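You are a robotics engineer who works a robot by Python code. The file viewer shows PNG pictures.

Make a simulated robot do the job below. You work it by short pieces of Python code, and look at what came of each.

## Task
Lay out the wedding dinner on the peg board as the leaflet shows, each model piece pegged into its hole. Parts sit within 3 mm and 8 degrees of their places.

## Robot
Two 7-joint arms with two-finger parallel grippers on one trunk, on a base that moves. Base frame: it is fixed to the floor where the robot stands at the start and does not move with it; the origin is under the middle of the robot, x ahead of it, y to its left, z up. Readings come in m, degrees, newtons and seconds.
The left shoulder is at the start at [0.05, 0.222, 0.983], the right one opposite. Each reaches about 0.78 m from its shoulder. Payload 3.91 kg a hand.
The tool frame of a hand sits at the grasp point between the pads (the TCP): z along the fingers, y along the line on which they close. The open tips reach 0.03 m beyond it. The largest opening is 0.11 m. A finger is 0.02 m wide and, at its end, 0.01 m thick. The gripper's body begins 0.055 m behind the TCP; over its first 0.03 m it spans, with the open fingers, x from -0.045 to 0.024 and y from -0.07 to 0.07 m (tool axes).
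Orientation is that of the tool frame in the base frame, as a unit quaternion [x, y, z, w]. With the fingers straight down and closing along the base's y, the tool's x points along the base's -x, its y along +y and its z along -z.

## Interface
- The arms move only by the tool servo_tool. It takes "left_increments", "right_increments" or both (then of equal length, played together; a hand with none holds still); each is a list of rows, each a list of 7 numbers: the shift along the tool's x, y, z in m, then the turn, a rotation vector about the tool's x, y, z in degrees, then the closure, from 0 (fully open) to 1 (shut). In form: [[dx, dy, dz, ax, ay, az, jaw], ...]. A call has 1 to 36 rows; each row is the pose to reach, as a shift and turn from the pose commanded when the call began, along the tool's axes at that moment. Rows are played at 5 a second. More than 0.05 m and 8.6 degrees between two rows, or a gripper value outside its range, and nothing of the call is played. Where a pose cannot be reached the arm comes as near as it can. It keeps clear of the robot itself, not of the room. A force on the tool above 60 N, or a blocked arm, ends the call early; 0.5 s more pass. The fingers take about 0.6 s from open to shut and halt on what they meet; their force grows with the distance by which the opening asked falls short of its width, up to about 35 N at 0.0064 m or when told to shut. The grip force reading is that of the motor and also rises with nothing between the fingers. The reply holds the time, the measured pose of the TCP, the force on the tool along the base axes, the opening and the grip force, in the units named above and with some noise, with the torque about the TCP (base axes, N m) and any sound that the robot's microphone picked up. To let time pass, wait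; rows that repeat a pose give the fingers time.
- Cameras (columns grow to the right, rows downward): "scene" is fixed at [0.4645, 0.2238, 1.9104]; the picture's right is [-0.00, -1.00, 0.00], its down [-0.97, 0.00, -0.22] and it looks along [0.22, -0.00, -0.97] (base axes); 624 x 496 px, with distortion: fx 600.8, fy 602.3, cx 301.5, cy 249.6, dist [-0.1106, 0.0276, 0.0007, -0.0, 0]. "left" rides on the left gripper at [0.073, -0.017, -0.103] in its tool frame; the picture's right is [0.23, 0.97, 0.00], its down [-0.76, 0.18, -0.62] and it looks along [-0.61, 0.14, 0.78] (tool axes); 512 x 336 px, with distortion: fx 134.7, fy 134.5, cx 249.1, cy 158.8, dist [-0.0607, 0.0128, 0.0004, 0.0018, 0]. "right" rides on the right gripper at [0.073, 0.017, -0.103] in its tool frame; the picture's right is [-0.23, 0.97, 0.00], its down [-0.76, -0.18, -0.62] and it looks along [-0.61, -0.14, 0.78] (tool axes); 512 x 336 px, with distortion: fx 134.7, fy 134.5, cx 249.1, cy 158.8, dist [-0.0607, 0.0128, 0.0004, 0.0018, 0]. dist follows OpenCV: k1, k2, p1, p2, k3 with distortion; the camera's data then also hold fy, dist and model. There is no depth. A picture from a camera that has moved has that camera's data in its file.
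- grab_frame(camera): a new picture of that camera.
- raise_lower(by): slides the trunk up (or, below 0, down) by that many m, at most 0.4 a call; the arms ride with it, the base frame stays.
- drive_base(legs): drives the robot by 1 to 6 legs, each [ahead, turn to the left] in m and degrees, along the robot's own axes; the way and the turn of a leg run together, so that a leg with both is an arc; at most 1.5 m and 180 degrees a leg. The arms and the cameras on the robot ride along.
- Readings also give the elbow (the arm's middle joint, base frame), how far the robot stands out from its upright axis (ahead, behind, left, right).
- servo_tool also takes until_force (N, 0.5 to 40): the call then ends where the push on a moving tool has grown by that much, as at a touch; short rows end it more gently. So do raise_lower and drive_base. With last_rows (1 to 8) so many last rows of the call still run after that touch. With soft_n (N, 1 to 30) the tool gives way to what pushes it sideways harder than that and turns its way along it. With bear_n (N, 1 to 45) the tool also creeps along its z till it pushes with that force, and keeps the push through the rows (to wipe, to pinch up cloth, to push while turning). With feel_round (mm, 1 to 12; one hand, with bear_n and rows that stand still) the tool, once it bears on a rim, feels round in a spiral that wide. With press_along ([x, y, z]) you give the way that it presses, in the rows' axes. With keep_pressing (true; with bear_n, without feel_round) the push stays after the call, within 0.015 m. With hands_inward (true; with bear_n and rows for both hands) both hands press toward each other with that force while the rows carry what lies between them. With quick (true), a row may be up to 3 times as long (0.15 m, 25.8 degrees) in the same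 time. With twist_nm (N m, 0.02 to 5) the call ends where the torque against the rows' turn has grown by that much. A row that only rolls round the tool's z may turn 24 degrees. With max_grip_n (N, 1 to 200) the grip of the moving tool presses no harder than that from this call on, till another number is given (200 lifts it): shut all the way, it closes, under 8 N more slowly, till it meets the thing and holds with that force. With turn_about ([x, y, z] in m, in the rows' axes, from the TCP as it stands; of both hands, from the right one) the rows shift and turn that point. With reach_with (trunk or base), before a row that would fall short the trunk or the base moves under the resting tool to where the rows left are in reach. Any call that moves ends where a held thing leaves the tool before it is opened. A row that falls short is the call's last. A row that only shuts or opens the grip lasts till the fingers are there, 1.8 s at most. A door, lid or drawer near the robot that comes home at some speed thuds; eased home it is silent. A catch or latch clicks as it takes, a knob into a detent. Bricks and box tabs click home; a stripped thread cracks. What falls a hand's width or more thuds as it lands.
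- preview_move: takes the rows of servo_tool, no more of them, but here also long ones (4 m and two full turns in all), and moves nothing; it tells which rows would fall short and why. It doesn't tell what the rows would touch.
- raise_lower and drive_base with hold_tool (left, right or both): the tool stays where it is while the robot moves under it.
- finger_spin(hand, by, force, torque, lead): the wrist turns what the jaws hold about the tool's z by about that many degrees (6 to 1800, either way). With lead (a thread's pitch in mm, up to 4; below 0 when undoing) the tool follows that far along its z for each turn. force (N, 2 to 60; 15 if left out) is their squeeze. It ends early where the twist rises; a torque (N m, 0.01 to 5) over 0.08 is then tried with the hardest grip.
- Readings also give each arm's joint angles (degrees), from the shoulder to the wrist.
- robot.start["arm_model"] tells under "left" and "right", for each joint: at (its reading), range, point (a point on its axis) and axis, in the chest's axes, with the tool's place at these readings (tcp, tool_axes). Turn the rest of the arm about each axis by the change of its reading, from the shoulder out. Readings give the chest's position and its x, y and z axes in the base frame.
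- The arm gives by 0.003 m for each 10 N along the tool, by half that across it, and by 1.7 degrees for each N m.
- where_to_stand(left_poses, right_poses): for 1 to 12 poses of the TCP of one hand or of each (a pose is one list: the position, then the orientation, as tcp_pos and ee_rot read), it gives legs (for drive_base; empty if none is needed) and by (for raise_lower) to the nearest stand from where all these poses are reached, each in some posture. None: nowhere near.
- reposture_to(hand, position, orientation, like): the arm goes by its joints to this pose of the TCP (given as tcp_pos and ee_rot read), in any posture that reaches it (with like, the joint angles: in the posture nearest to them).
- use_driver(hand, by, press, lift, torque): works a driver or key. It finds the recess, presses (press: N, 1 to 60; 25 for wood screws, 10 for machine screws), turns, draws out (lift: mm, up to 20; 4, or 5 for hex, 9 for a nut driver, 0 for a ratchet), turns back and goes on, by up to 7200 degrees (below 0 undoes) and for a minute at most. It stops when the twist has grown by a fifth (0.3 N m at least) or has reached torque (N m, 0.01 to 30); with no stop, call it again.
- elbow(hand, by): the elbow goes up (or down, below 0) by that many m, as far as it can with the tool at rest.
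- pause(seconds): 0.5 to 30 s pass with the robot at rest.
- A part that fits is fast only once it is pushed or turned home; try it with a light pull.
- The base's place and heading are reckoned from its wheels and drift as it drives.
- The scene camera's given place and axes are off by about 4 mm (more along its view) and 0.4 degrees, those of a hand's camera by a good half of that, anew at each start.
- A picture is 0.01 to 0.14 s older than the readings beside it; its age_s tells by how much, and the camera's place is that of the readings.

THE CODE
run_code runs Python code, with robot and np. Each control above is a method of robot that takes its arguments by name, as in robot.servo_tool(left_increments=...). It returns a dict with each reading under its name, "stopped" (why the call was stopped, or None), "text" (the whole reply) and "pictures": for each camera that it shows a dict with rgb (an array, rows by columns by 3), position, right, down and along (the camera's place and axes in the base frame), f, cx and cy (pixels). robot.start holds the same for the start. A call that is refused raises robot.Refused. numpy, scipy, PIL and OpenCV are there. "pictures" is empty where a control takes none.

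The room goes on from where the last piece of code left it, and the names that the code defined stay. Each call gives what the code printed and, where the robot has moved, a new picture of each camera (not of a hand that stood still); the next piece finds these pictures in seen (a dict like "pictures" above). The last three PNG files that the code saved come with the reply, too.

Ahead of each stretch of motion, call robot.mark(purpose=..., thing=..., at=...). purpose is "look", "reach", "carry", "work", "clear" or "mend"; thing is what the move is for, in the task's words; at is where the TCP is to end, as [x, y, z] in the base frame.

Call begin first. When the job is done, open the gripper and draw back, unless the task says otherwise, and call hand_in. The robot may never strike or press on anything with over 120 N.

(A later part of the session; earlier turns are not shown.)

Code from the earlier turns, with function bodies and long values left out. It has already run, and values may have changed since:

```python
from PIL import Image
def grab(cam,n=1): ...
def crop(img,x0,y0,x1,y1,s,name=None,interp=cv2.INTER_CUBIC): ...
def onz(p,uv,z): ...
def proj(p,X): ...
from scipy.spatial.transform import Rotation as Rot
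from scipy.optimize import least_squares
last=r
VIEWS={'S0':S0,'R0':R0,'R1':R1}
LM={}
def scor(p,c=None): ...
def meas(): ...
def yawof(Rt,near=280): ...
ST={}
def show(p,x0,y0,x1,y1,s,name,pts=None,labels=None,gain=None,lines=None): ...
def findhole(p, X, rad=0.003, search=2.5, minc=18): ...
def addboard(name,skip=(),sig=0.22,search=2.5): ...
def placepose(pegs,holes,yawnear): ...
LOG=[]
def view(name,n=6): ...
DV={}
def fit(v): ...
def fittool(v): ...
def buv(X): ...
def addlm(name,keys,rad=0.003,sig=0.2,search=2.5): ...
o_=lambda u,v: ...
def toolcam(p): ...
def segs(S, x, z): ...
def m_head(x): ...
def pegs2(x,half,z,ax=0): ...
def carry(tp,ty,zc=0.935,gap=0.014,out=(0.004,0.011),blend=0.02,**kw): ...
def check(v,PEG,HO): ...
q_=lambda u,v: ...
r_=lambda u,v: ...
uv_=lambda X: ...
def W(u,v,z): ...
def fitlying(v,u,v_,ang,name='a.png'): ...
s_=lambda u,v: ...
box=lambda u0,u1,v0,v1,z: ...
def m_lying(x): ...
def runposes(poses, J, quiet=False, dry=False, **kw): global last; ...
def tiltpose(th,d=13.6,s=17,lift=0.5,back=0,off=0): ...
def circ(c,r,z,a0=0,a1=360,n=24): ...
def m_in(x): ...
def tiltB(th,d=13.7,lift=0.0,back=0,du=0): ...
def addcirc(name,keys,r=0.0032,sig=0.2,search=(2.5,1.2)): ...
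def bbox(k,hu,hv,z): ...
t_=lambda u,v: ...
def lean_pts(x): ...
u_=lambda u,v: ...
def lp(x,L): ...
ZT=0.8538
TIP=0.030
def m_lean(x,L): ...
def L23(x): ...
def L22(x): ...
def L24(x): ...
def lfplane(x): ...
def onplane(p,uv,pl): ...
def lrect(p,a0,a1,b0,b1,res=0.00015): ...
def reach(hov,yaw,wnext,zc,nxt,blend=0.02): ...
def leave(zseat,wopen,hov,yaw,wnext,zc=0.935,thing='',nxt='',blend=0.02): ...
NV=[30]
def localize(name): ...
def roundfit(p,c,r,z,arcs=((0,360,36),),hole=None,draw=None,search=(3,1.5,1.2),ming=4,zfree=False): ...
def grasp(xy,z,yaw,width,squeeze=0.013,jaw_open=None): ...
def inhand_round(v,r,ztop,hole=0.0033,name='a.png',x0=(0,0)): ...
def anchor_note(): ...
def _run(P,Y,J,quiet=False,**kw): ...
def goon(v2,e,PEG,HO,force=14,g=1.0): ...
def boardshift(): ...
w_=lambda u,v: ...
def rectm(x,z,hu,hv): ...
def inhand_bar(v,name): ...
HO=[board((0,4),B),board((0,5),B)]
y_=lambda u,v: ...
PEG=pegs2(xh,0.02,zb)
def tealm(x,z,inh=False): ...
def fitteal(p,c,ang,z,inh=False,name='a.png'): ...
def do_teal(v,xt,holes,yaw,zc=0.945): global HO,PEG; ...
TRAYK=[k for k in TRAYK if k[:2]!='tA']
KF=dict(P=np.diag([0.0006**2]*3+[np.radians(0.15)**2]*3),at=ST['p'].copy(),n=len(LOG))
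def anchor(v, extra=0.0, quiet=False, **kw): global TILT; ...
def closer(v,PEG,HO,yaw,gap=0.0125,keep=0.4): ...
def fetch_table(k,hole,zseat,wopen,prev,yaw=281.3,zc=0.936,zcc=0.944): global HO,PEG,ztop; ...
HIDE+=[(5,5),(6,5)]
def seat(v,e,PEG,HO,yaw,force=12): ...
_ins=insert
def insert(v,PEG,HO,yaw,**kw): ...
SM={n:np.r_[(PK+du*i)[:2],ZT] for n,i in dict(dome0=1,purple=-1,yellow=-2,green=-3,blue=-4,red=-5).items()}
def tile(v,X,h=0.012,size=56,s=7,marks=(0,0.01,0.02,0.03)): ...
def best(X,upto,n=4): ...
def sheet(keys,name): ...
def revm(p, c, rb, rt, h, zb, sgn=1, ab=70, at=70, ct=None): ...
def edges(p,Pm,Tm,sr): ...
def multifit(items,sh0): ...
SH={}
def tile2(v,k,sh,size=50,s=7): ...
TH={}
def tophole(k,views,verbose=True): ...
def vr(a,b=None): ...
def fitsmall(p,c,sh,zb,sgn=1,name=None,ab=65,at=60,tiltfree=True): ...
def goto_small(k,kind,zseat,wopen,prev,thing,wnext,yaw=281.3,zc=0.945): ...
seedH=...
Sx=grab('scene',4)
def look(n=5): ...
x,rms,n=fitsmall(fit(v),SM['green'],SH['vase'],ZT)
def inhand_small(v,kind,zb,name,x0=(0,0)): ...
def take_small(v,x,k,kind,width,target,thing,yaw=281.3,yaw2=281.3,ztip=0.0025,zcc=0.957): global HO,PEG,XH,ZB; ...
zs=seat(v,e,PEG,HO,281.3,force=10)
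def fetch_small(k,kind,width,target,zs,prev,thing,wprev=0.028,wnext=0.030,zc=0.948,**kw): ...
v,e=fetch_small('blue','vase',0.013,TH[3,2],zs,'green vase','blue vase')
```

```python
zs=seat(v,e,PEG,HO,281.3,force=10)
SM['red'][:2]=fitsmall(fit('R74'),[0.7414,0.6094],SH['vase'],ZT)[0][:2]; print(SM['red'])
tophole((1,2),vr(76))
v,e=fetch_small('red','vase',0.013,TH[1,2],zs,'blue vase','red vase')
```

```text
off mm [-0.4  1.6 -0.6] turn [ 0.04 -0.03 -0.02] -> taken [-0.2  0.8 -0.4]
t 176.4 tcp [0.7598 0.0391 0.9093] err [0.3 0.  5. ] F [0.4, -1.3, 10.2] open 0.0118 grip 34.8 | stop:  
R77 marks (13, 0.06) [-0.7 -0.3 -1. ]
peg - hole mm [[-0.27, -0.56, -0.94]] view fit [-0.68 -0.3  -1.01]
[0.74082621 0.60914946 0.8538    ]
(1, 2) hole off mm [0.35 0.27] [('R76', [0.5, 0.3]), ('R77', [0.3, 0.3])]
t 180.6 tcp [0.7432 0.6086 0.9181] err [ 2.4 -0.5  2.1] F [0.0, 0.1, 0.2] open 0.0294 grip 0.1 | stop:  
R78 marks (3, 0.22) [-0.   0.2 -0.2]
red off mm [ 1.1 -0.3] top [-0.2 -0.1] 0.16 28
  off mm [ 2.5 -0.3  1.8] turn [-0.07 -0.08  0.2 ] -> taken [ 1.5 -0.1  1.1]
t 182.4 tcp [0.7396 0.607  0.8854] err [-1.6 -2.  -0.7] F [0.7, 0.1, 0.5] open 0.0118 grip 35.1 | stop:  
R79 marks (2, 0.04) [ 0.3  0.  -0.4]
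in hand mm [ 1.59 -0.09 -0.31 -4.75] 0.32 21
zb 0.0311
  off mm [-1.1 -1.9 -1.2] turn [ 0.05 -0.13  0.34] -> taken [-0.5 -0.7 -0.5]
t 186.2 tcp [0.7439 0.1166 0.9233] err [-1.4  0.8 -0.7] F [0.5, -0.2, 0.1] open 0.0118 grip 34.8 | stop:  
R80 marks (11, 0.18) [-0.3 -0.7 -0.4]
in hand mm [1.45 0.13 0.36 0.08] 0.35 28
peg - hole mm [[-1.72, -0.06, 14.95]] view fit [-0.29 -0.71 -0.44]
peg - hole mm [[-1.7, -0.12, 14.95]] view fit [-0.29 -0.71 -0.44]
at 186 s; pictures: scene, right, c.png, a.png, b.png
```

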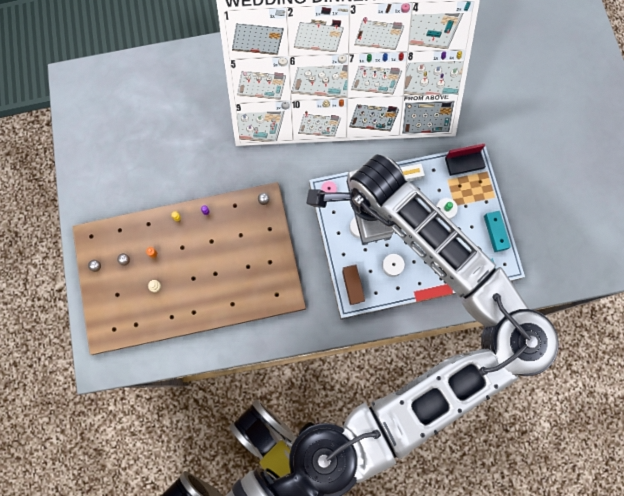

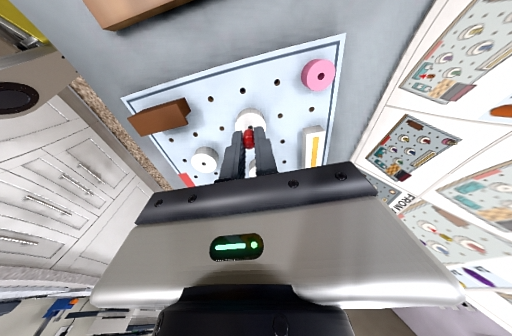

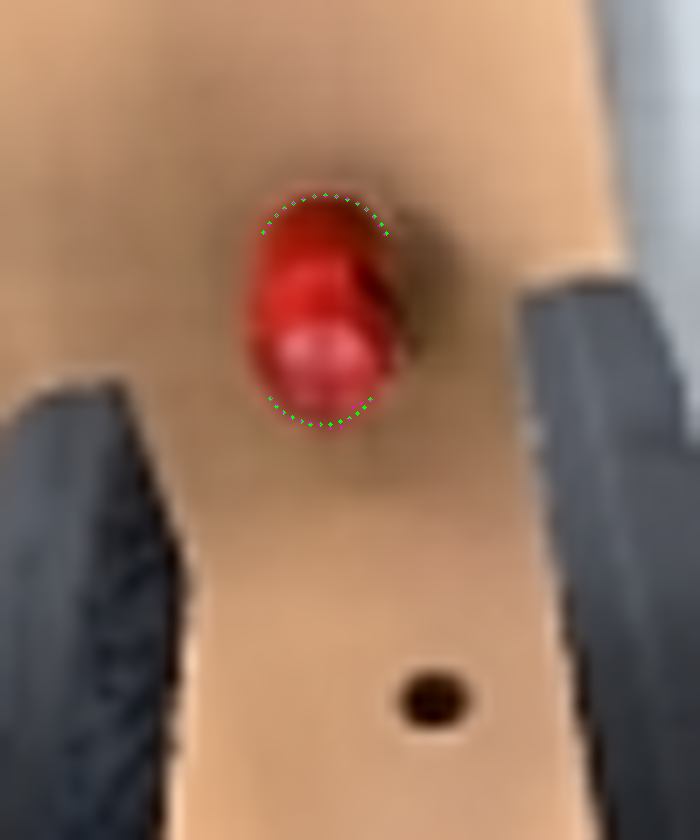

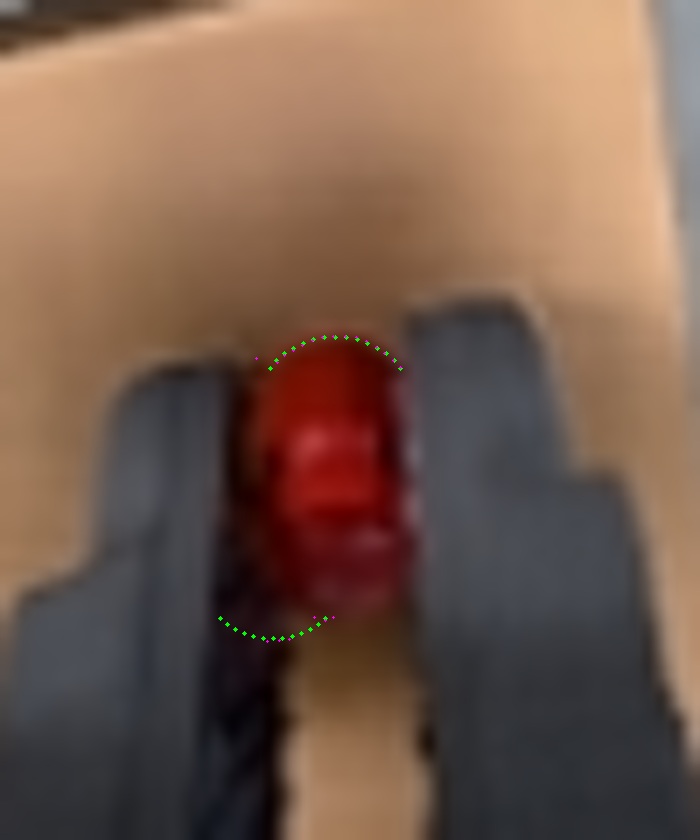

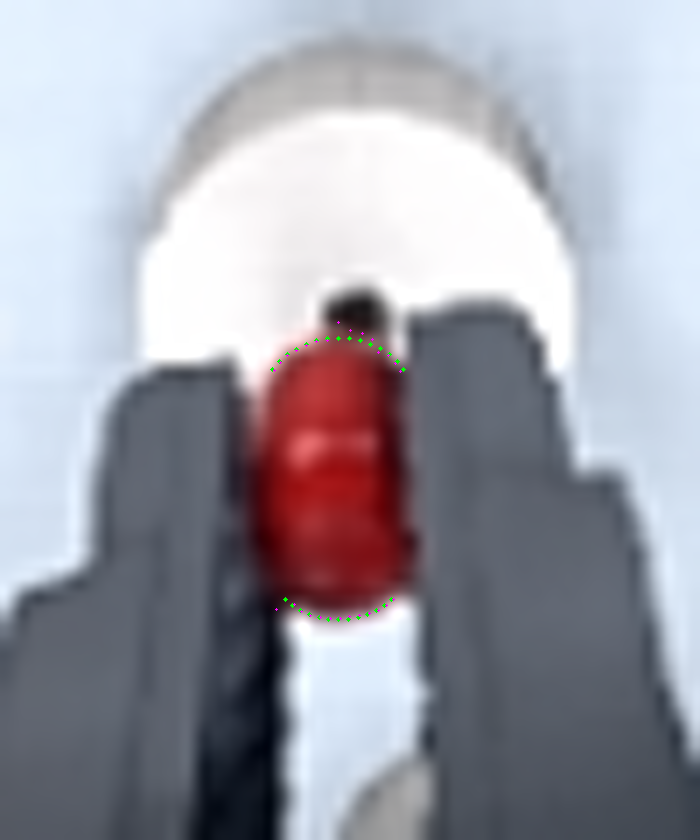

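```python
zs=seat(v,e,PEG,HO,281.3,force=10)
Sn=boardshift()
def trayshift(Sa,Sb,apply=False):
    A=[];Bb=[]
    for k in TRAYK:
        o=findhole(scor(Sb),LM[k],0.0043,search=2,minc=40); o0=findhole(scor(Sa),LM[k],0.0043,search=2,minc=40)
        if o is not None and o0 is not None: A.append(onz(scor(Sa),o0,ZT)[0]); Bb.append(onz(scor(Sb),o,ZT)[0])
    A=np.array(A); Bb=np.array(Bb); c=A.mean(0)
    T_=lambda x,P:Rot.from_euler('z',x[2]).apply(P-c)+c+[x[0],x[1],0]
    s=least_squares(lambda x:(T_(x,A)-Bb)[:,:2].ravel()*1e3,[0,0,0]); print('tray shift mm',(s.x[:2]*1e3).round(2),'turn',round(np.degrees(s.x[2]),3),len(A),'rms',round(np.std(s.fun),2))
    if apply:
        for k in TRAYK: LM[k]=T_(s.x,LM[k])
        for k in SM: SM[k]=T_(s.x,SM[k])
    return s.x
trayshift(Sx,Sn);
```

```text
off mm [-1.7 -0.  -1.1] turn [-0.06  0.05  0.38] -> taken [-0.9 -0.  -0.6]
t 188.2 tcp [0.7451 0.1153 0.9079] err [-0.1 -0.6  4.9] F [0.2, 0.6, 1.0] open 0.0117 grip 35.5 | stop: stopped in row 6 (right hand): the force on the tool changed by as much as was asked; the  
R81 marks (9, 0.12) [-0.4  0.6  0.1]
peg - hole mm [[-0.38, 0.09, 0.02]] view fit [-0.41  0.6   0.15]
Traceback (most recent call last):
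  File "code80", line 2, in <module>
    zs=seat(v,e,PEG,HO,281.3,force=10)
  File "code68", line 6, in seat
    assert e[:,2].mean()<0.0015 and last['right_force'][2]>1, 'not seated'
           ^^^^^^^^^^^^^^^^^^^^^^^^^^^^^^^^^^^^^^^^^^^^^^^^^
AssertionError: not seated
at 188 s; pictures: scene, right
```

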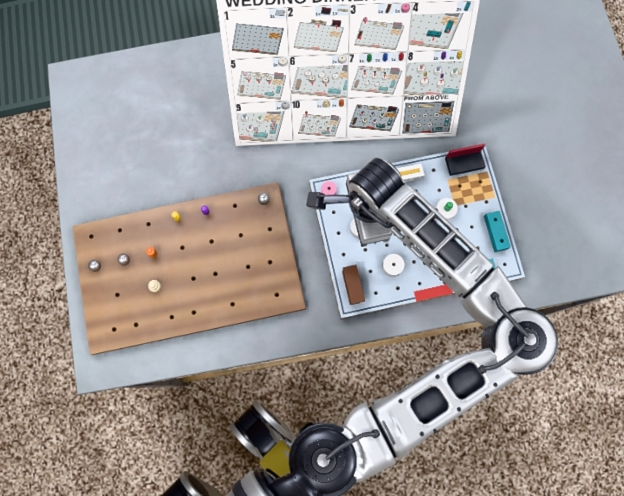

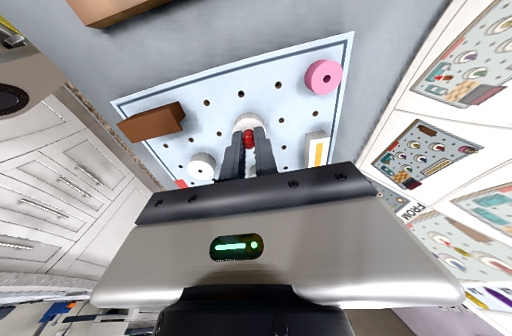

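```python
def seat(v,e,PEG,HO,yaw,force=12):
    if np.abs(e[:,:2]).max()>0.0024: v,e=closer(v,PEG,HO,yaw)
    v2,e,tp=insert(v,PEG,HO,yaw,force=force)
    if 0.0012<e[:,2].mean()<0.0085 and np.abs(e[:,:2]).max()<0.0015: v2,e=goon(v2,e,PEG,HO,g=0.7,force=force+2)
    assert e[:,2].mean()<0.0012 and (last['stopped'] or last['right_force'][2]>2), 'not seated'
    return float(fittool(v2)[0][2])
zs=float(fittool('R81')[0][2])
Sn=boardshift()
def trayshift(Sa,Sb,apply=False):
    A=[];Bb=[]
    for k in TRAYK:
        o=findhole(scor(Sb),LM[k],0.0043,search=2,minc=40); o0=findhole(scor(Sa),LM[k],0.0043,search=2,minc=40)
        if o is not None and o0 is not None: A.append(onz(scor(Sa),o0,ZT)[0]); Bb.append(onz(scor(Sb),o,ZT)[0])
    A=np.array(A); Bb=np.array(Bb); c=A.mean(0)
    T_=lambda x,P:Rot.from_euler('z',x[2]).apply(P-c)+c+[x[0],x[1],0]
    s=least_squares(lambda x:(T_(x,A)-Bb)[:,:2].ravel()*1e3,[0,0,0]); print('tray shift mm',(s.x[:2]*1e3).round(2),'turn',round(np.degrees(s.x[2]),3),len(A),'rms',round(np.std(s.fun),2))
    if apply:
        for k in TRAYK: LM[k]=T_(s.x,LM[k])
        for k in SM: SM[k]=T_(s.x,SM[k])
    return s.x
trayshift(Sx,Sn,True); Sx=Sn
```

```text
board shift mm [0.23 0.04] spread [0.26 0.22] 11
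tray shift mm [-0.5  -0.25] turn 0.137 10 rms 0.12
at 188 s; pictures: none, as the robot has not moved
```

```python
v,e=fetch_small('purple','vase',0.013,TH[4,4],zs,'red vase','purple vase',zcc=0.96)
```

```text
t 191.4 tcp [0.7826 0.397  0.9181] err [-0.5 -0.3  2.1] F [0.5, 0.9, -0.4] open 0.0295 grip 0.0 | stop:  
R82 marks (7, 0.08) [ 0.6  0.2 -0.4]
purple off mm [ 0.4 -0.1] top [0.2 0.6] 0.15 28
  off mm [ 0.2 -0.   1.6] turn [-0.17  0.07  0.1 ] -> taken [ 0.1 -0.   1.2]
t 193.2 tcp [0.7837 0.3987 0.884 ] err [ 0.3  1.5 -2.2] F [0.3, -1.5, 0.2] open 0.0119 grip 35.1 | stop:  
R83 marks (6, 0.2) [ 0.5 -0.3  0.5]
in hand mm [-0.76 -0.09  0.52  1.86] 0.43 28
zb 0.0308
  off mm [ 0.7  1.1 -1.6] turn [-0.24  0.18  0.18] -> taken [ 0.2  0.4 -0.7]
t 196.6 tcp [ 0.6903 -0.0155  0.9232] err [ 1.1  0.5 -0.4] F [-0.1, 0.1, 1.4] open 0.0119 grip 34.8 | stop:  
R84 marks (15, 0.09) [-0.8  0.4 -0.3]
in hand mm [-0.78  0.23  0.33 -0.02] 0.34 28
peg - hole mm [[-0.04, 0.78, 15.27]] view fit [-0.76  0.39 -0.28]
peg - hole mm [[-0.04, 0.77, 15.27]] view fit [-0.76  0.39 -0.28]
at 197 s; pictures: scene, right, c.png, a.png, b.png
```

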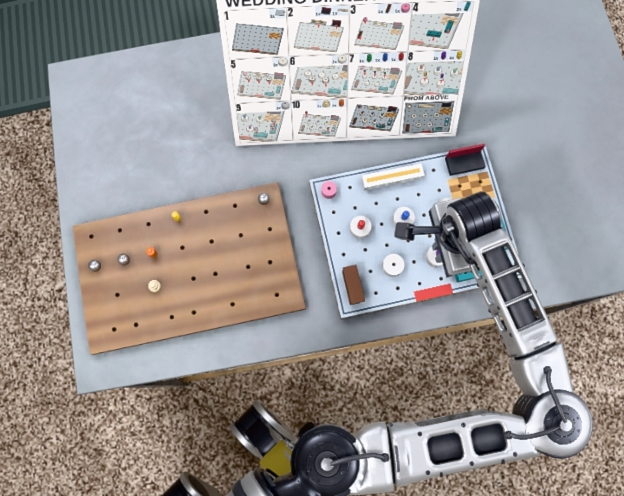

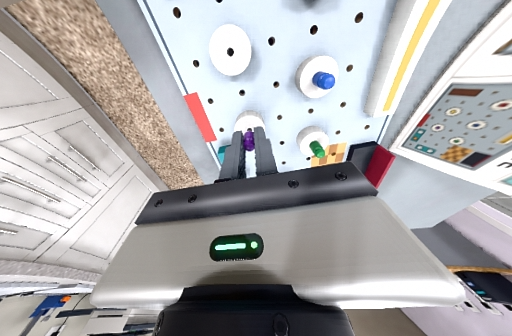

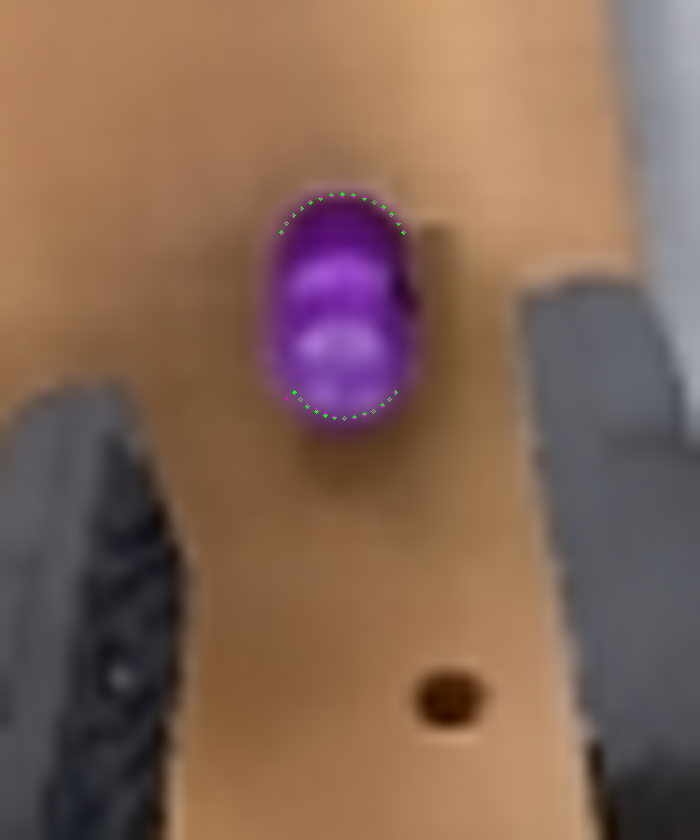

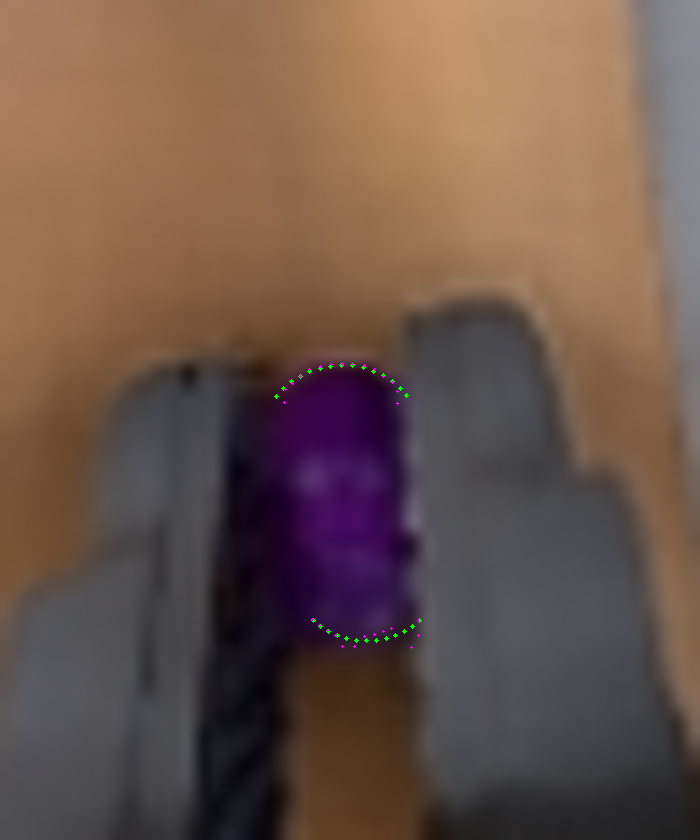

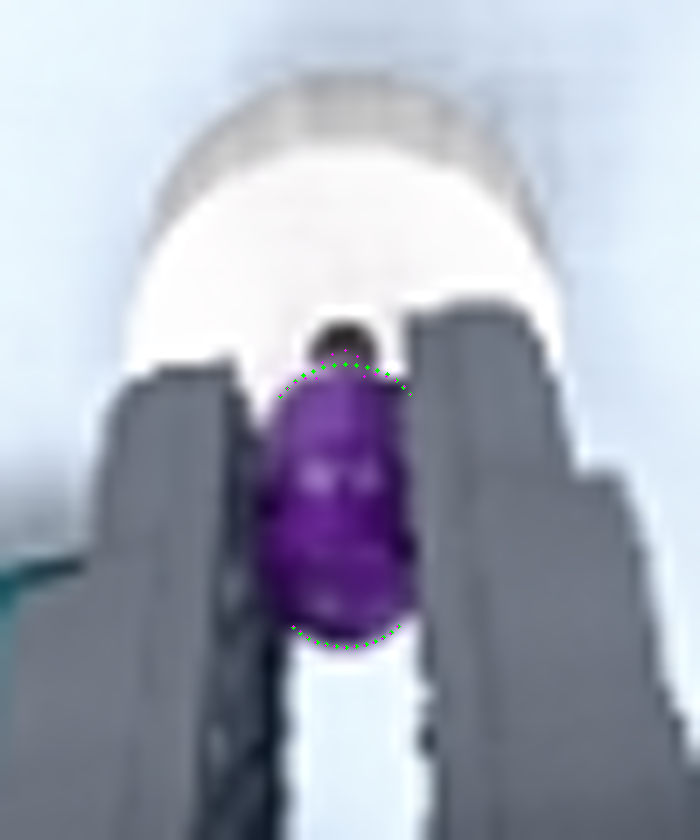

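```python
zs=seat(v,e,PEG,HO,281.3,force=10)
tophole((2,4),vr(84)); Sn=grab('scene',3); trayshift(Sx,Sn,True); Sx=Sn
v,e=fetch_small('yellow','vase',0.013,TH[2,4],zs,'purple vase','yellow vase',zcc=0.96,ztip=0.0033)
```

```text
off mm [ 0.1  0.9 -0.7] turn [-0.22  0.25  0.19] -> taken [ 0.1  0.4 -0.3]
t 198.1 tcp [ 0.6893 -0.0165  0.9158] err [ 0.5 -0.4 13.1] F [-0.4, 0.3, 0.9] open 0.0119 grip 35.4 | stop: stopped in row 5 (right hand): the force on the tool changed by as much as was asked; the  
R85 marks (17, 0.16) [-1.   0.9 -0.9]
peg - hole mm [[-0.6, -0.01, 7.27]] view fit [-0.97  0.87 -0.91]
t 199.2 tcp [ 0.6891 -0.0167  0.9078] err [-0.5 -0.6  3.2] F [1.1, -1.1, 6.6] open 0.0119 grip 35.2 | stop:  
R86 marks (15, 0.09) [-0.5  0.8 -0.9]
peg - hole mm [[-0.78, -0.04, -0.76]] view fit [-0.53  0.76 -0.89]
(2, 4) hole off mm [ 0.18 -0.14] [('R84', [0.3, -0.1]), ('R85', [0.2, -0.2]), ('R86', [0.1, -0.2])]
tray shift mm [-0.01 -0.04] turn -0.009 14 rms 0.03
t 203.0 tcp [0.7736 0.4495 0.9152] err [ 0.4 -0.8 -0.8] F [0.4, 0.2, 0.0] open 0.0297 grip 0.0 | stop:  
R87 marks (7, 0.17) [0.5 0.1 0.6]
yellow off mm [-0.3  0. ] top [-0.2  0.2] 0.11 28
  off mm [ 1.1 -0.7 -0.2] turn [-0.07  0.11  0.11] -> taken [ 0.6 -0.3 -0.2]
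t 204.8 tcp [0.772  0.4503 0.8867] err [-0.9 -0.  -0.5] F [-0.2, 0.3, 0.1] open 0.0118 grip 34.7 | stop:  
R88 marks (5, 0.15) [0.8 0.2 0.3]
in hand mm [-0.83 -0.5   0.44  0.44] 0.23 28
zb 0.0333
  off mm [ 0.1  0.  -0.1] turn [-0.03  0.19 -0.03] -> taken [ 0.  0. -0.]
t 208.2 tcp [0.6735 0.0622 0.9249] err [-0.4 -0.7 -1.3] F [-0.1, 0.4, 0.5] open 0.0118 grip 35.2 | stop:  
R89 marks (17, 0.08) [-1.4  0.5  0.4]
in hand mm [-0.71 -0.16  0.43 -0.15] 0.39 28
peg - hole mm [[-2.13, -0.31, 15.14]] view fit [-1.36  0.48  0.39]
peg - hole mm [[-2.14, -0.25, 15.14]] view fit [-1.36  0.48  0.39]
at 208 s; pictures: scene, right, c.png, a.png, b.png
```

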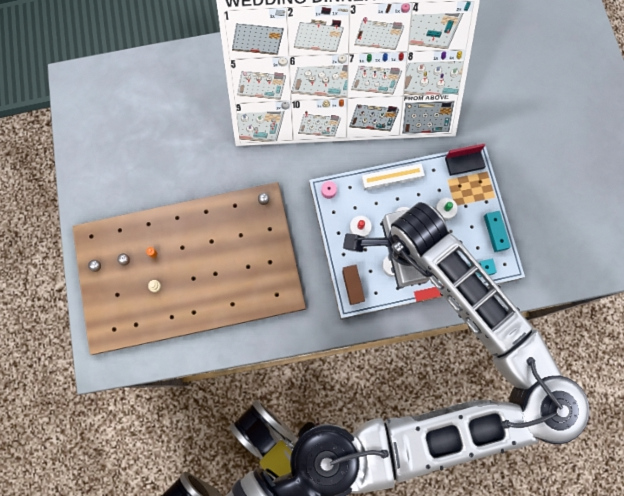

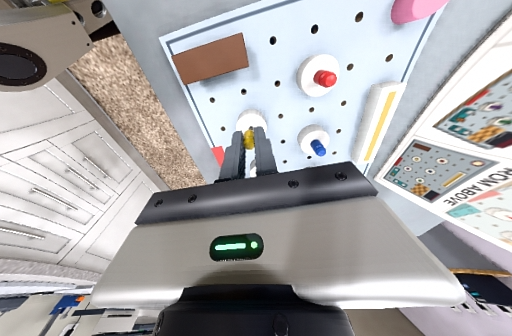

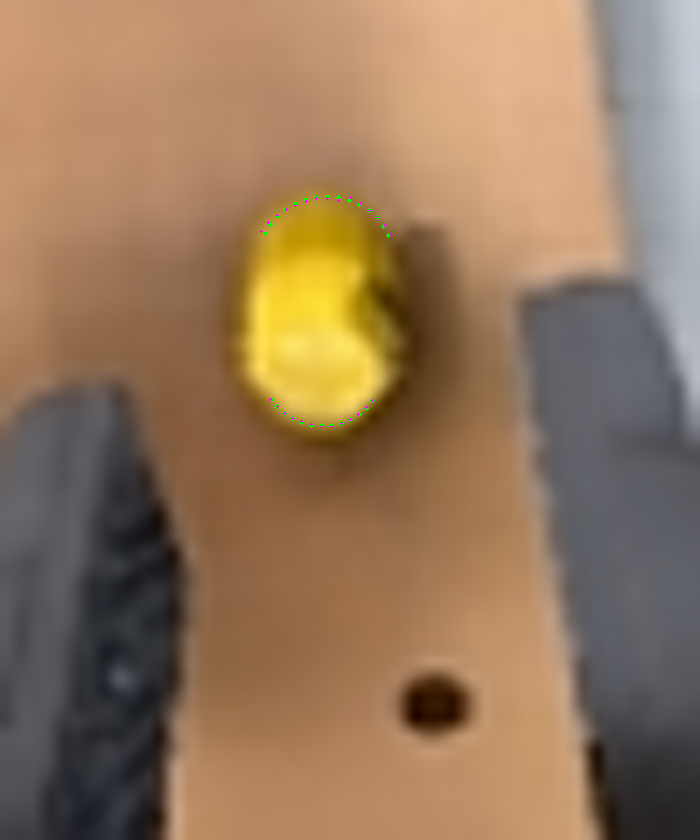

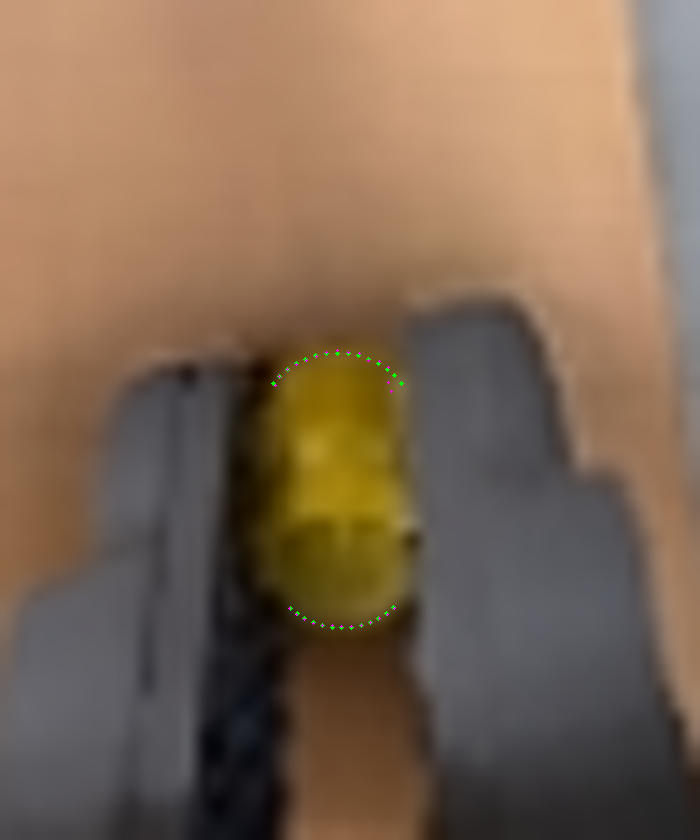

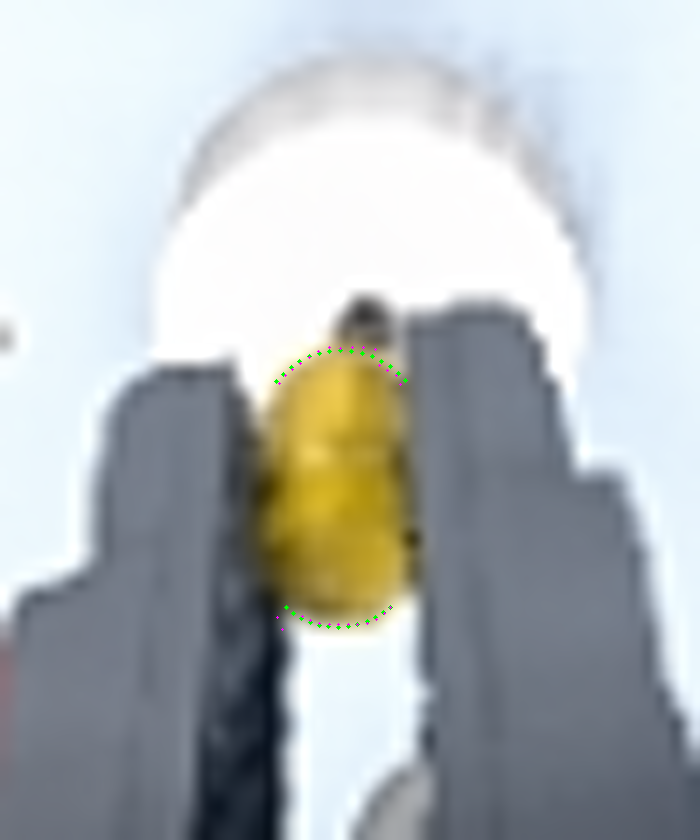

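```python
insert=lambda v,PEG,HO,yaw,**kw:_ins(v,PEG,HO,yaw,keep=0.4,**kw)
zs=seat(v,e,PEG,HO,281.3,force=10)
for k,a in [((7,3),46),((7,4),46),((5,5),52),((6,5),52),((0,0),36)]: tophole(k,vr(a))
SH['dome']=np.array([0.0102,0.0085,0.012])
leave(zs,0.028,np.r_[SM['dome0'][:2],0.912],281.3,0.036,zc=0.95,thing='yellow vase',nxt='silver dome')
v=look()
def side(k,views,size=44,s=9,zs=(0,0.005,0.01,0.015,0.02),r=0.0102):
    T_=[]
    for vv in views:
        p=fit(vv); X=SM[k]; c=proj(p,X+[0,0,0.01])[0]; x0=int(np.clip(c[0]-size/2,0,512-size)); y0=int(np.clip(c[1]-size/2,0,336-size))
        T_.append(show(p,x0,y0,x0+size,y0+size,s,None,[X+[0,0,z] for z in zs],lines=[circ(X,r,ZT+z,n=25,a1=359.9)[0] for z in(0,0.008)]))
    return np.hstack(T_)
Image.fromarray(np.vstack([side('dome0',[v,'R13','R41']),side('dome1',['R70','R71','R79'])])).save('a.png')
```

```text
off mm [-2.  -0.3 -0.9] turn [-0.07  0.31  0.03] -> taken [-1.  -0.1 -0.4]
t 210.3 tcp [0.673  0.0617 0.9097] err [-1.3 -1.3  4.5] F [-0.7, -0.3, 3.3] open 0.0118 grip 34.6 | stop: stopped in row 6 (right hand): the force on the tool changed by as much as was asked; the  
R90 marks (14, 0.09) [-0.   0.6 -0.2]
peg - hole mm [[-0.9, -0.67, -0.69]] view fit [-0.04  0.62 -0.24]
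numpy/_core/fromnumeric.py:3860: RuntimeWarning: Mean of empty slice.
  return _methods._mean(a, axis=axis, dtype=dtype,
numpy/_core/_methods.py:144: RuntimeWarning: invalid value encountered in scalar divide
  ret = ret.dtype.type(ret / rcount)
(7, 3) hole off mm [-0.14  0.54] [('R46', [0.0, 0.3]), ('R47', [-0.3, 0.7])]
(7, 4) hole off mm [0.   0.31] [('R46', [0.0, 0.3])]
(5, 5) hole off mm [ 0.11 -0.03] [('R60', [0.1, 0.1]), ('R61', [0.3, 0.1]), ('R72', [0.0, -0.2]), ('R73', [-0.0, -0.1])]
(6, 5) hole off mm [ 0.1  -0.05] [('R60', [0.2, -0.0]), ('R72', [0.0, -0.0]), ('R73', [0.0, -0.1])]
(0, 0) hole off mm [ 0.6 -0. ] [('R38', [0.4, 0.1]), ('R39', [0.7, -0.1]), ('R51', [0.4, -0.0]), ('R52', [0.6, 0.1]), ('R53', [0.7, -0.1]), ('R80', [0.6, 0.1]), ('R81', [0.7, -0.0])]
t 213.1 tcp [0.8037 0.2919 0.9116] err [-0.7  0.5 -0.4] F [0.2, 0.2, 0.3] open 0.0358 grip 0.1 | stop:  
R91 marks (8, 0.26) [-0.4 -0.4  0.4]
at 213 s; pictures: scene, right, a.png
```

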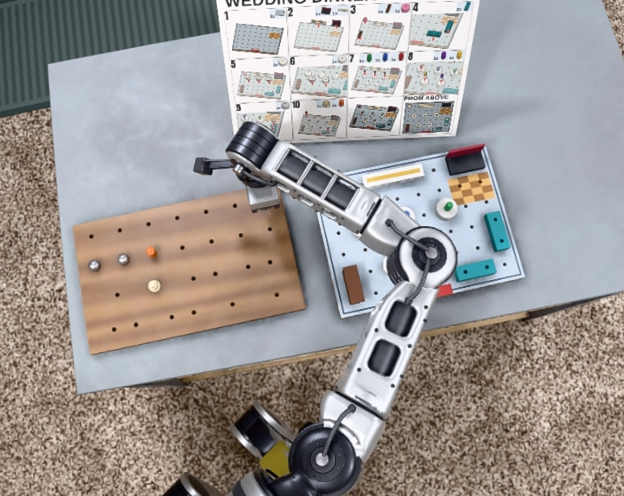

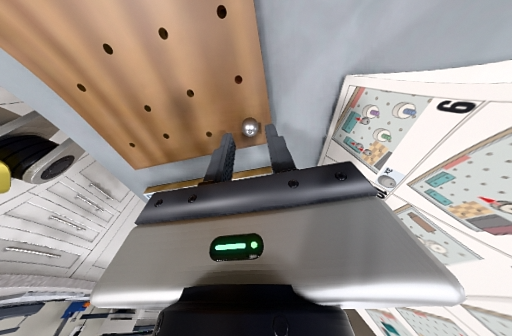

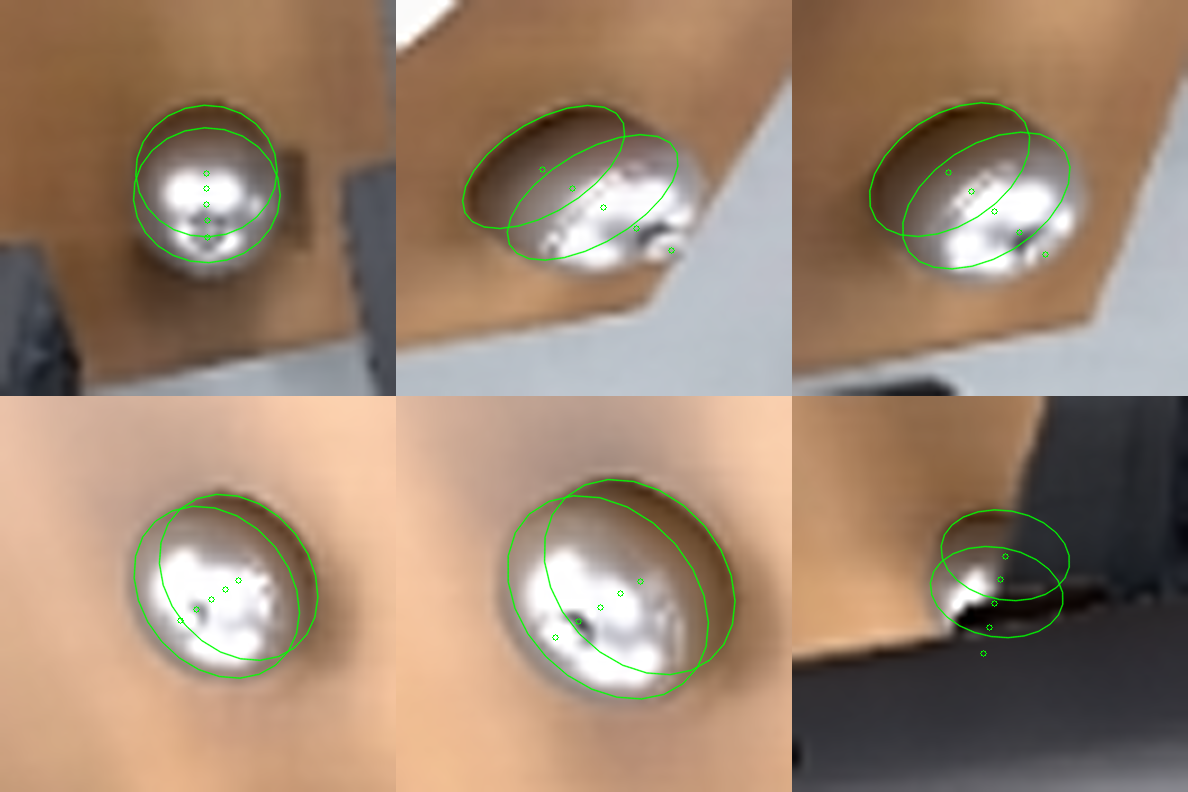

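```python
SH['dome']=np.array([0.0100,0.0092,0.0125])
x,rms,n=fitsmall(fit(v),SM['dome0'],SH['dome'],ZT,name='c.png'); print(((x[:2]-SM['dome0'][:2])*1e3).round(1),x[2:]*1e3,rms)
assert np.linalg.norm(x[:2]-SM['dome0'][:2])<0.002
v,e=take_small(v,x,'dome0','dome',0.020,TH[7,3],'silver dome',ztip=0.002,zcc=0.96)
print(last['right_joint angles'])
```

```text
[0.  0.6] [0.69320385 2.54273179] 0.5705856741061829
  off mm [-0.9  0.   0.1] turn [-0.11 -0.07  0.04] -> taken [-0.4  0.   0.1]
t 214.8 tcp [0.8035 0.2927 0.8863] err [-0.9  0.9  0.5] F [0.3, 0.0, -0.2] open 0.0186 grip 35.2 | stop:  
R92 marks (6, 0.26) [ 0.8 -0.6  0.9]
in hand mm [-0.49 -0.04  1.14  2.94] 0.44 28
zb 0.0335
  off mm [0.1 0.2 1.5] turn [-0.16 -0.23  0.02] -> taken [0.  0.1 0.6]
t 218.2 tcp [ 0.7505 -0.1245  0.9263] err [-1.3  0.5 -0.1] F [-0.2, 0.2, -0.1] open 0.0185 grip 35.1 | stop:  
R93 marks (11, 0.19) [ 0.2 -0.2  0.2]
in hand mm [-0.47 -0.08  0.41 -1.52] 0.29 28
peg - hole mm [[-1.12, 0.07, 16.19]] view fit [ 0.22 -0.24  0.16]
[85.5, 120.0, -84.7, 72.7, -88.4, 92.0, -104.4]
at 218 s; pictures: scene, right, c.png, a.png, b.png
```

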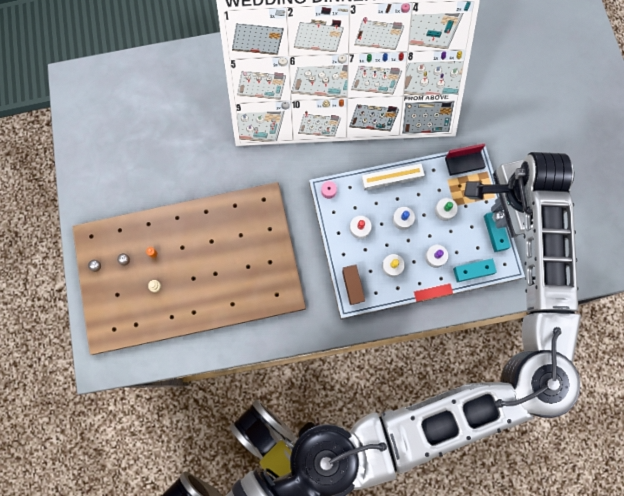

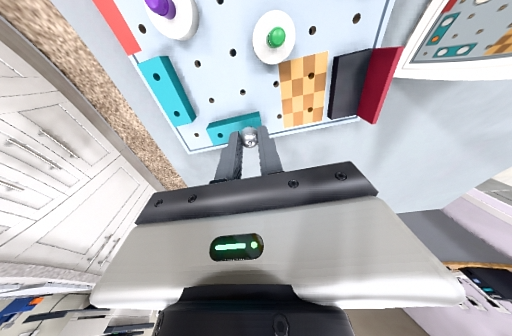

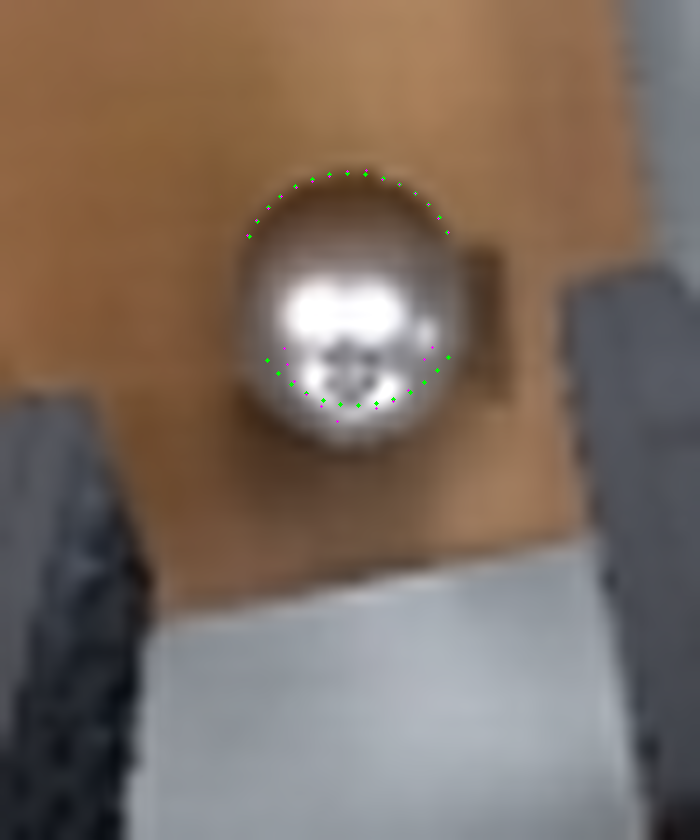

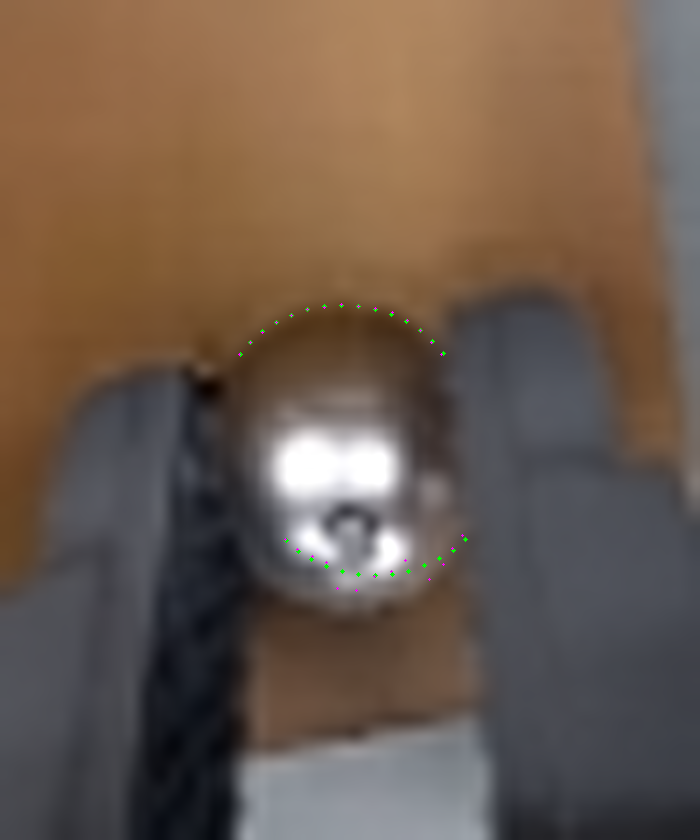

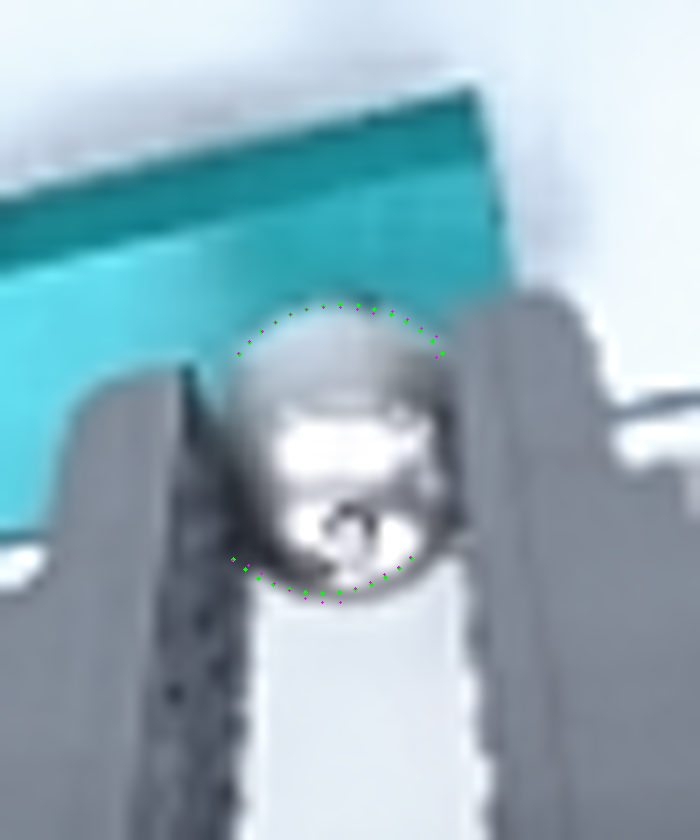

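```python
tophole((7,4),['R46',v]); tophole((5,5),vr(60)); tophole((6,5),vr(60))
zs=seat(v,e,PEG,HO,281.3,force=10)
tophole((7,4),vr(94)); Sn=grab('scene',3); trayshift(Sx,Sn,True); Sx=Sn
v,e=fetch_small('dome1','dome',0.020,TH[7,4],zs,'silver dome','second silver dome',wprev=0.032,wnext=0.036,zc=0.95,zcc=0.96,ztip=0.002,yaw2=191.3)
```

```text
(7, 4) hole off mm [-0.06  0.24] [('R46', [0.0, 0.3]), ('R93', [-0.1, 0.2])]
(5, 5) hole off mm [ 0.07 -0.09] [('R60', [0.1, 0.1]), ('R61', [0.3, 0.1]), ('R72', [0.0, -0.2]), ('R73', [-0.0, -0.1]), ('R93', [-0.0, -0.3])]
(6, 5) hole off mm [ 0.03 -0.1 ] [('R60', [0.2, -0.0]), ('R72', [0.0, -0.0]), ('R73', [0.0, -0.1]), ('R93', [-0.1, -0.2])]
  off mm [-1.2  0.2  0.2] turn [-0.17 -0.13 -0.02] -> taken [-0.6  0.1  0.1]
t 219.7 tcp [ 0.7524 -0.1254  0.9088] err [ 0.3 -0.3  3.5] F [-0.9, -1.4, 8.7] open 0.0185 grip 34.8 | stop:  
R94 marks (9, 0.12) [-0.3 -0.5 -0.3]
peg - hole mm [[0.24, -1.09, -1.76]] view fit [-0.25 -0.49 -0.34]
(7, 4) hole off mm [-0.04  0.09] [('R94', [-0.0, 0.1])]
tray shift mm [0. 0.] turn -0.0 14 rms 0.01
t 224.6 tcp [0.6967 0.5431 0.9166] err [ 0.7 -2.   0.6] F [-0.2, -0.3, -0.6] open 0.0361 grip 0.1 | stop:  
R95 marks (4, 0.12) [-0.1  0.3 -0.2]
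dome1 off mm [-0.5  0.3] top [1.8 1.5] 0.44 28
  off mm [ 0.6 -1.7  0.4] turn [-0.16 -0.09  0.23] -> taken [ 0.3 -1.   0.2]
t 226.3 tcp [0.6965 0.546  0.8858] err [1.  0.5 0.1] F [-1.6, -0.1, -0.3] open 0.019 grip 35.0 | stop:  
R96 marks (3, 0.23) [-0.2 -0.  -0.5]
in hand mm [-0.63 -0.02  0.05  2.94] 0.38 28
zb 0.0315
  off mm [ 0.9  0.5 -0.5] turn [-0.11 -0.01 -0.18] -> taken [ 0.4  0.2 -0.2]
t 228.8 tcp [0.7025 0.3246 0.9591] err [-11.  458.2  34.7] F [-0.2, -0.1, -0.7] open 0.0064 grip 0.0 | stop: stopped in row 11 (right hand): the held thing left the tool; the commanded pose is now th ['heard: thud']
Traceback (most recent call last):
  File "code86", line 5, in <module>
    v,e=fetch_small('dome1','dome',0.020,TH[7,4],zs,'silver dome','second silver dome',wprev=0.032,wnext=0.036,zc=0.95,zcc=0.96,ztip=0.002,yaw2=191.3)
        ~~~~~~~~~~~^^^^^^^^^^^^^^^^^^^^^^^^^^^^^^^^^^^^^^^^^^^^^^^^^^^^^^^^^^^^^^^^^^^^^^^^^^^^^^^^^^^^^^^^^^^^^^^^^^^^^^^^^^^^^^^^^^^^^^^^^^^^^^^^^^^
  File "code78", line 5, in fetch_small
    v,e=take_small(v,x,k,kind,width,target,thing,**kw)
        ~~~~~~~~~~^^^^^^^^^^^^^^^^^^^^^^^^^^^^^^^^^^^^
  File "code76", line 29, in take_small
    if last['stopped']: raise Exception('stopped')
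                        ^^^^^^^^^^^^^^^^^^^^^^^^^^
Exception: stopped
at 229 s; pictures: scene, right, c.png, a.png
```

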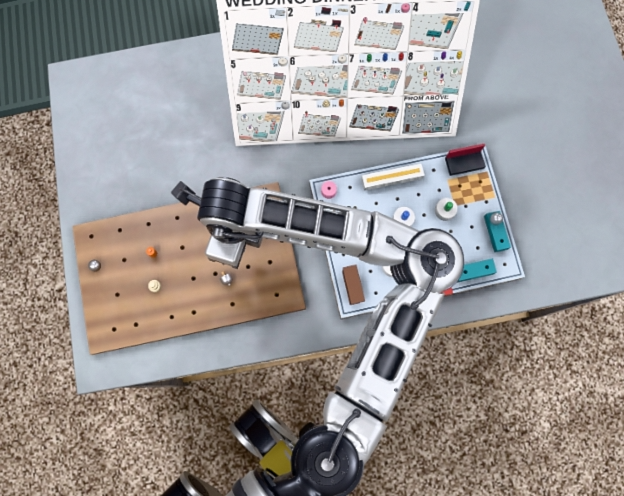

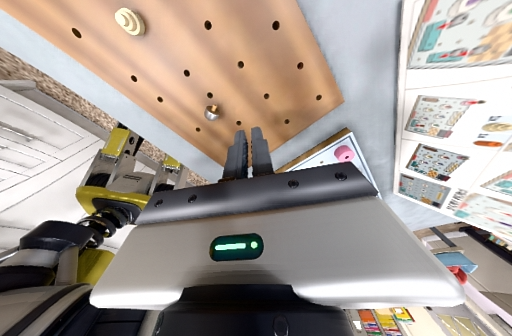

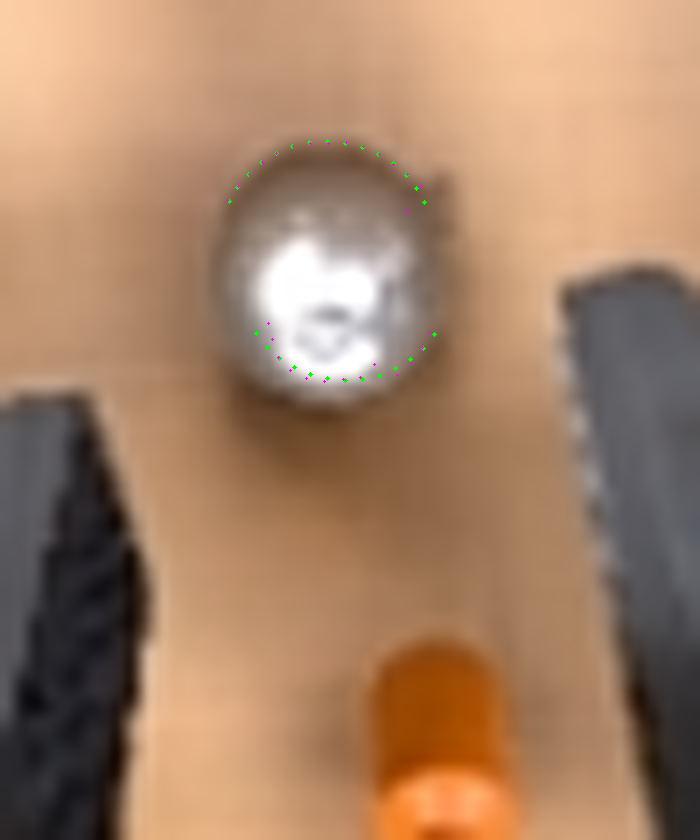

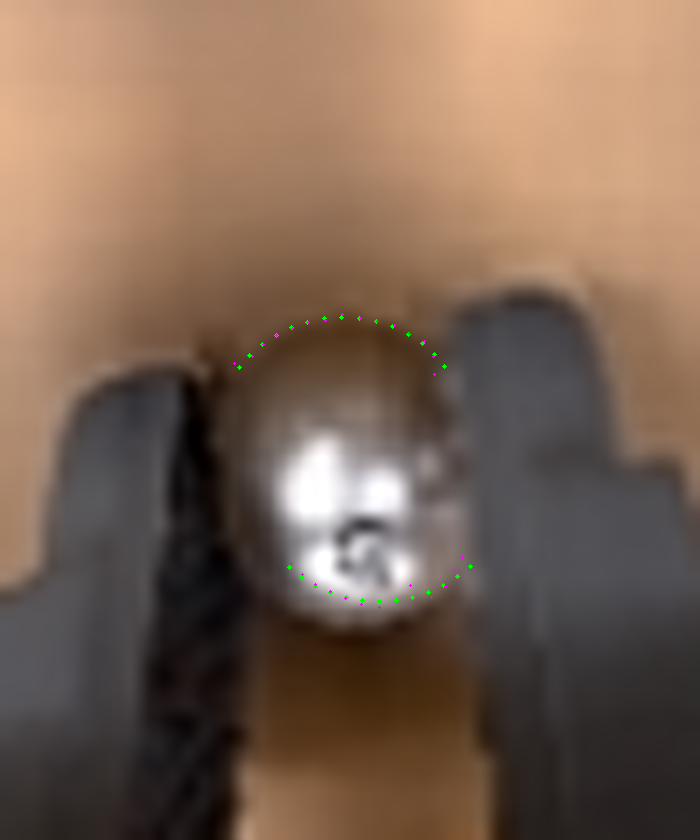

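```python
ST.update(p=ST['m'].copy(),R=ST['Rm'].copy(),yaw=yawof(ST['Rm'],260)); KF.update(P=np.diag([0.0008**2]*3+[np.radians(0.2)**2]*3),at=ST['p'].copy(),n=len(LOG))
print(last['right_joint angles'],ST['yaw'])
v=look(8); vd=v; S3=grab('scene',8)
a=crop(VIEWS[v]['rgb'],192,92,232,132,20); b=crop(S3['rgb'],207,260,247,300,20); Image.fromarray(np.hstack([a,b])).save('a.png')
crop(S3['rgb'],420,135,540,295,7,'b.png'); trayshift(Sx,S3);
```

```text
[87.8, 76.7, -75.9, 112.2, -85.7, 101.1, 8.4] 251.54529635587056
R97 marks (10, 0.2) [ 0.4 -0.1  0.7]
tray shift mm [0.08 0.03] turn -0.018 11 rms 0.11
at 229 s; pictures: a.png, b.png
```

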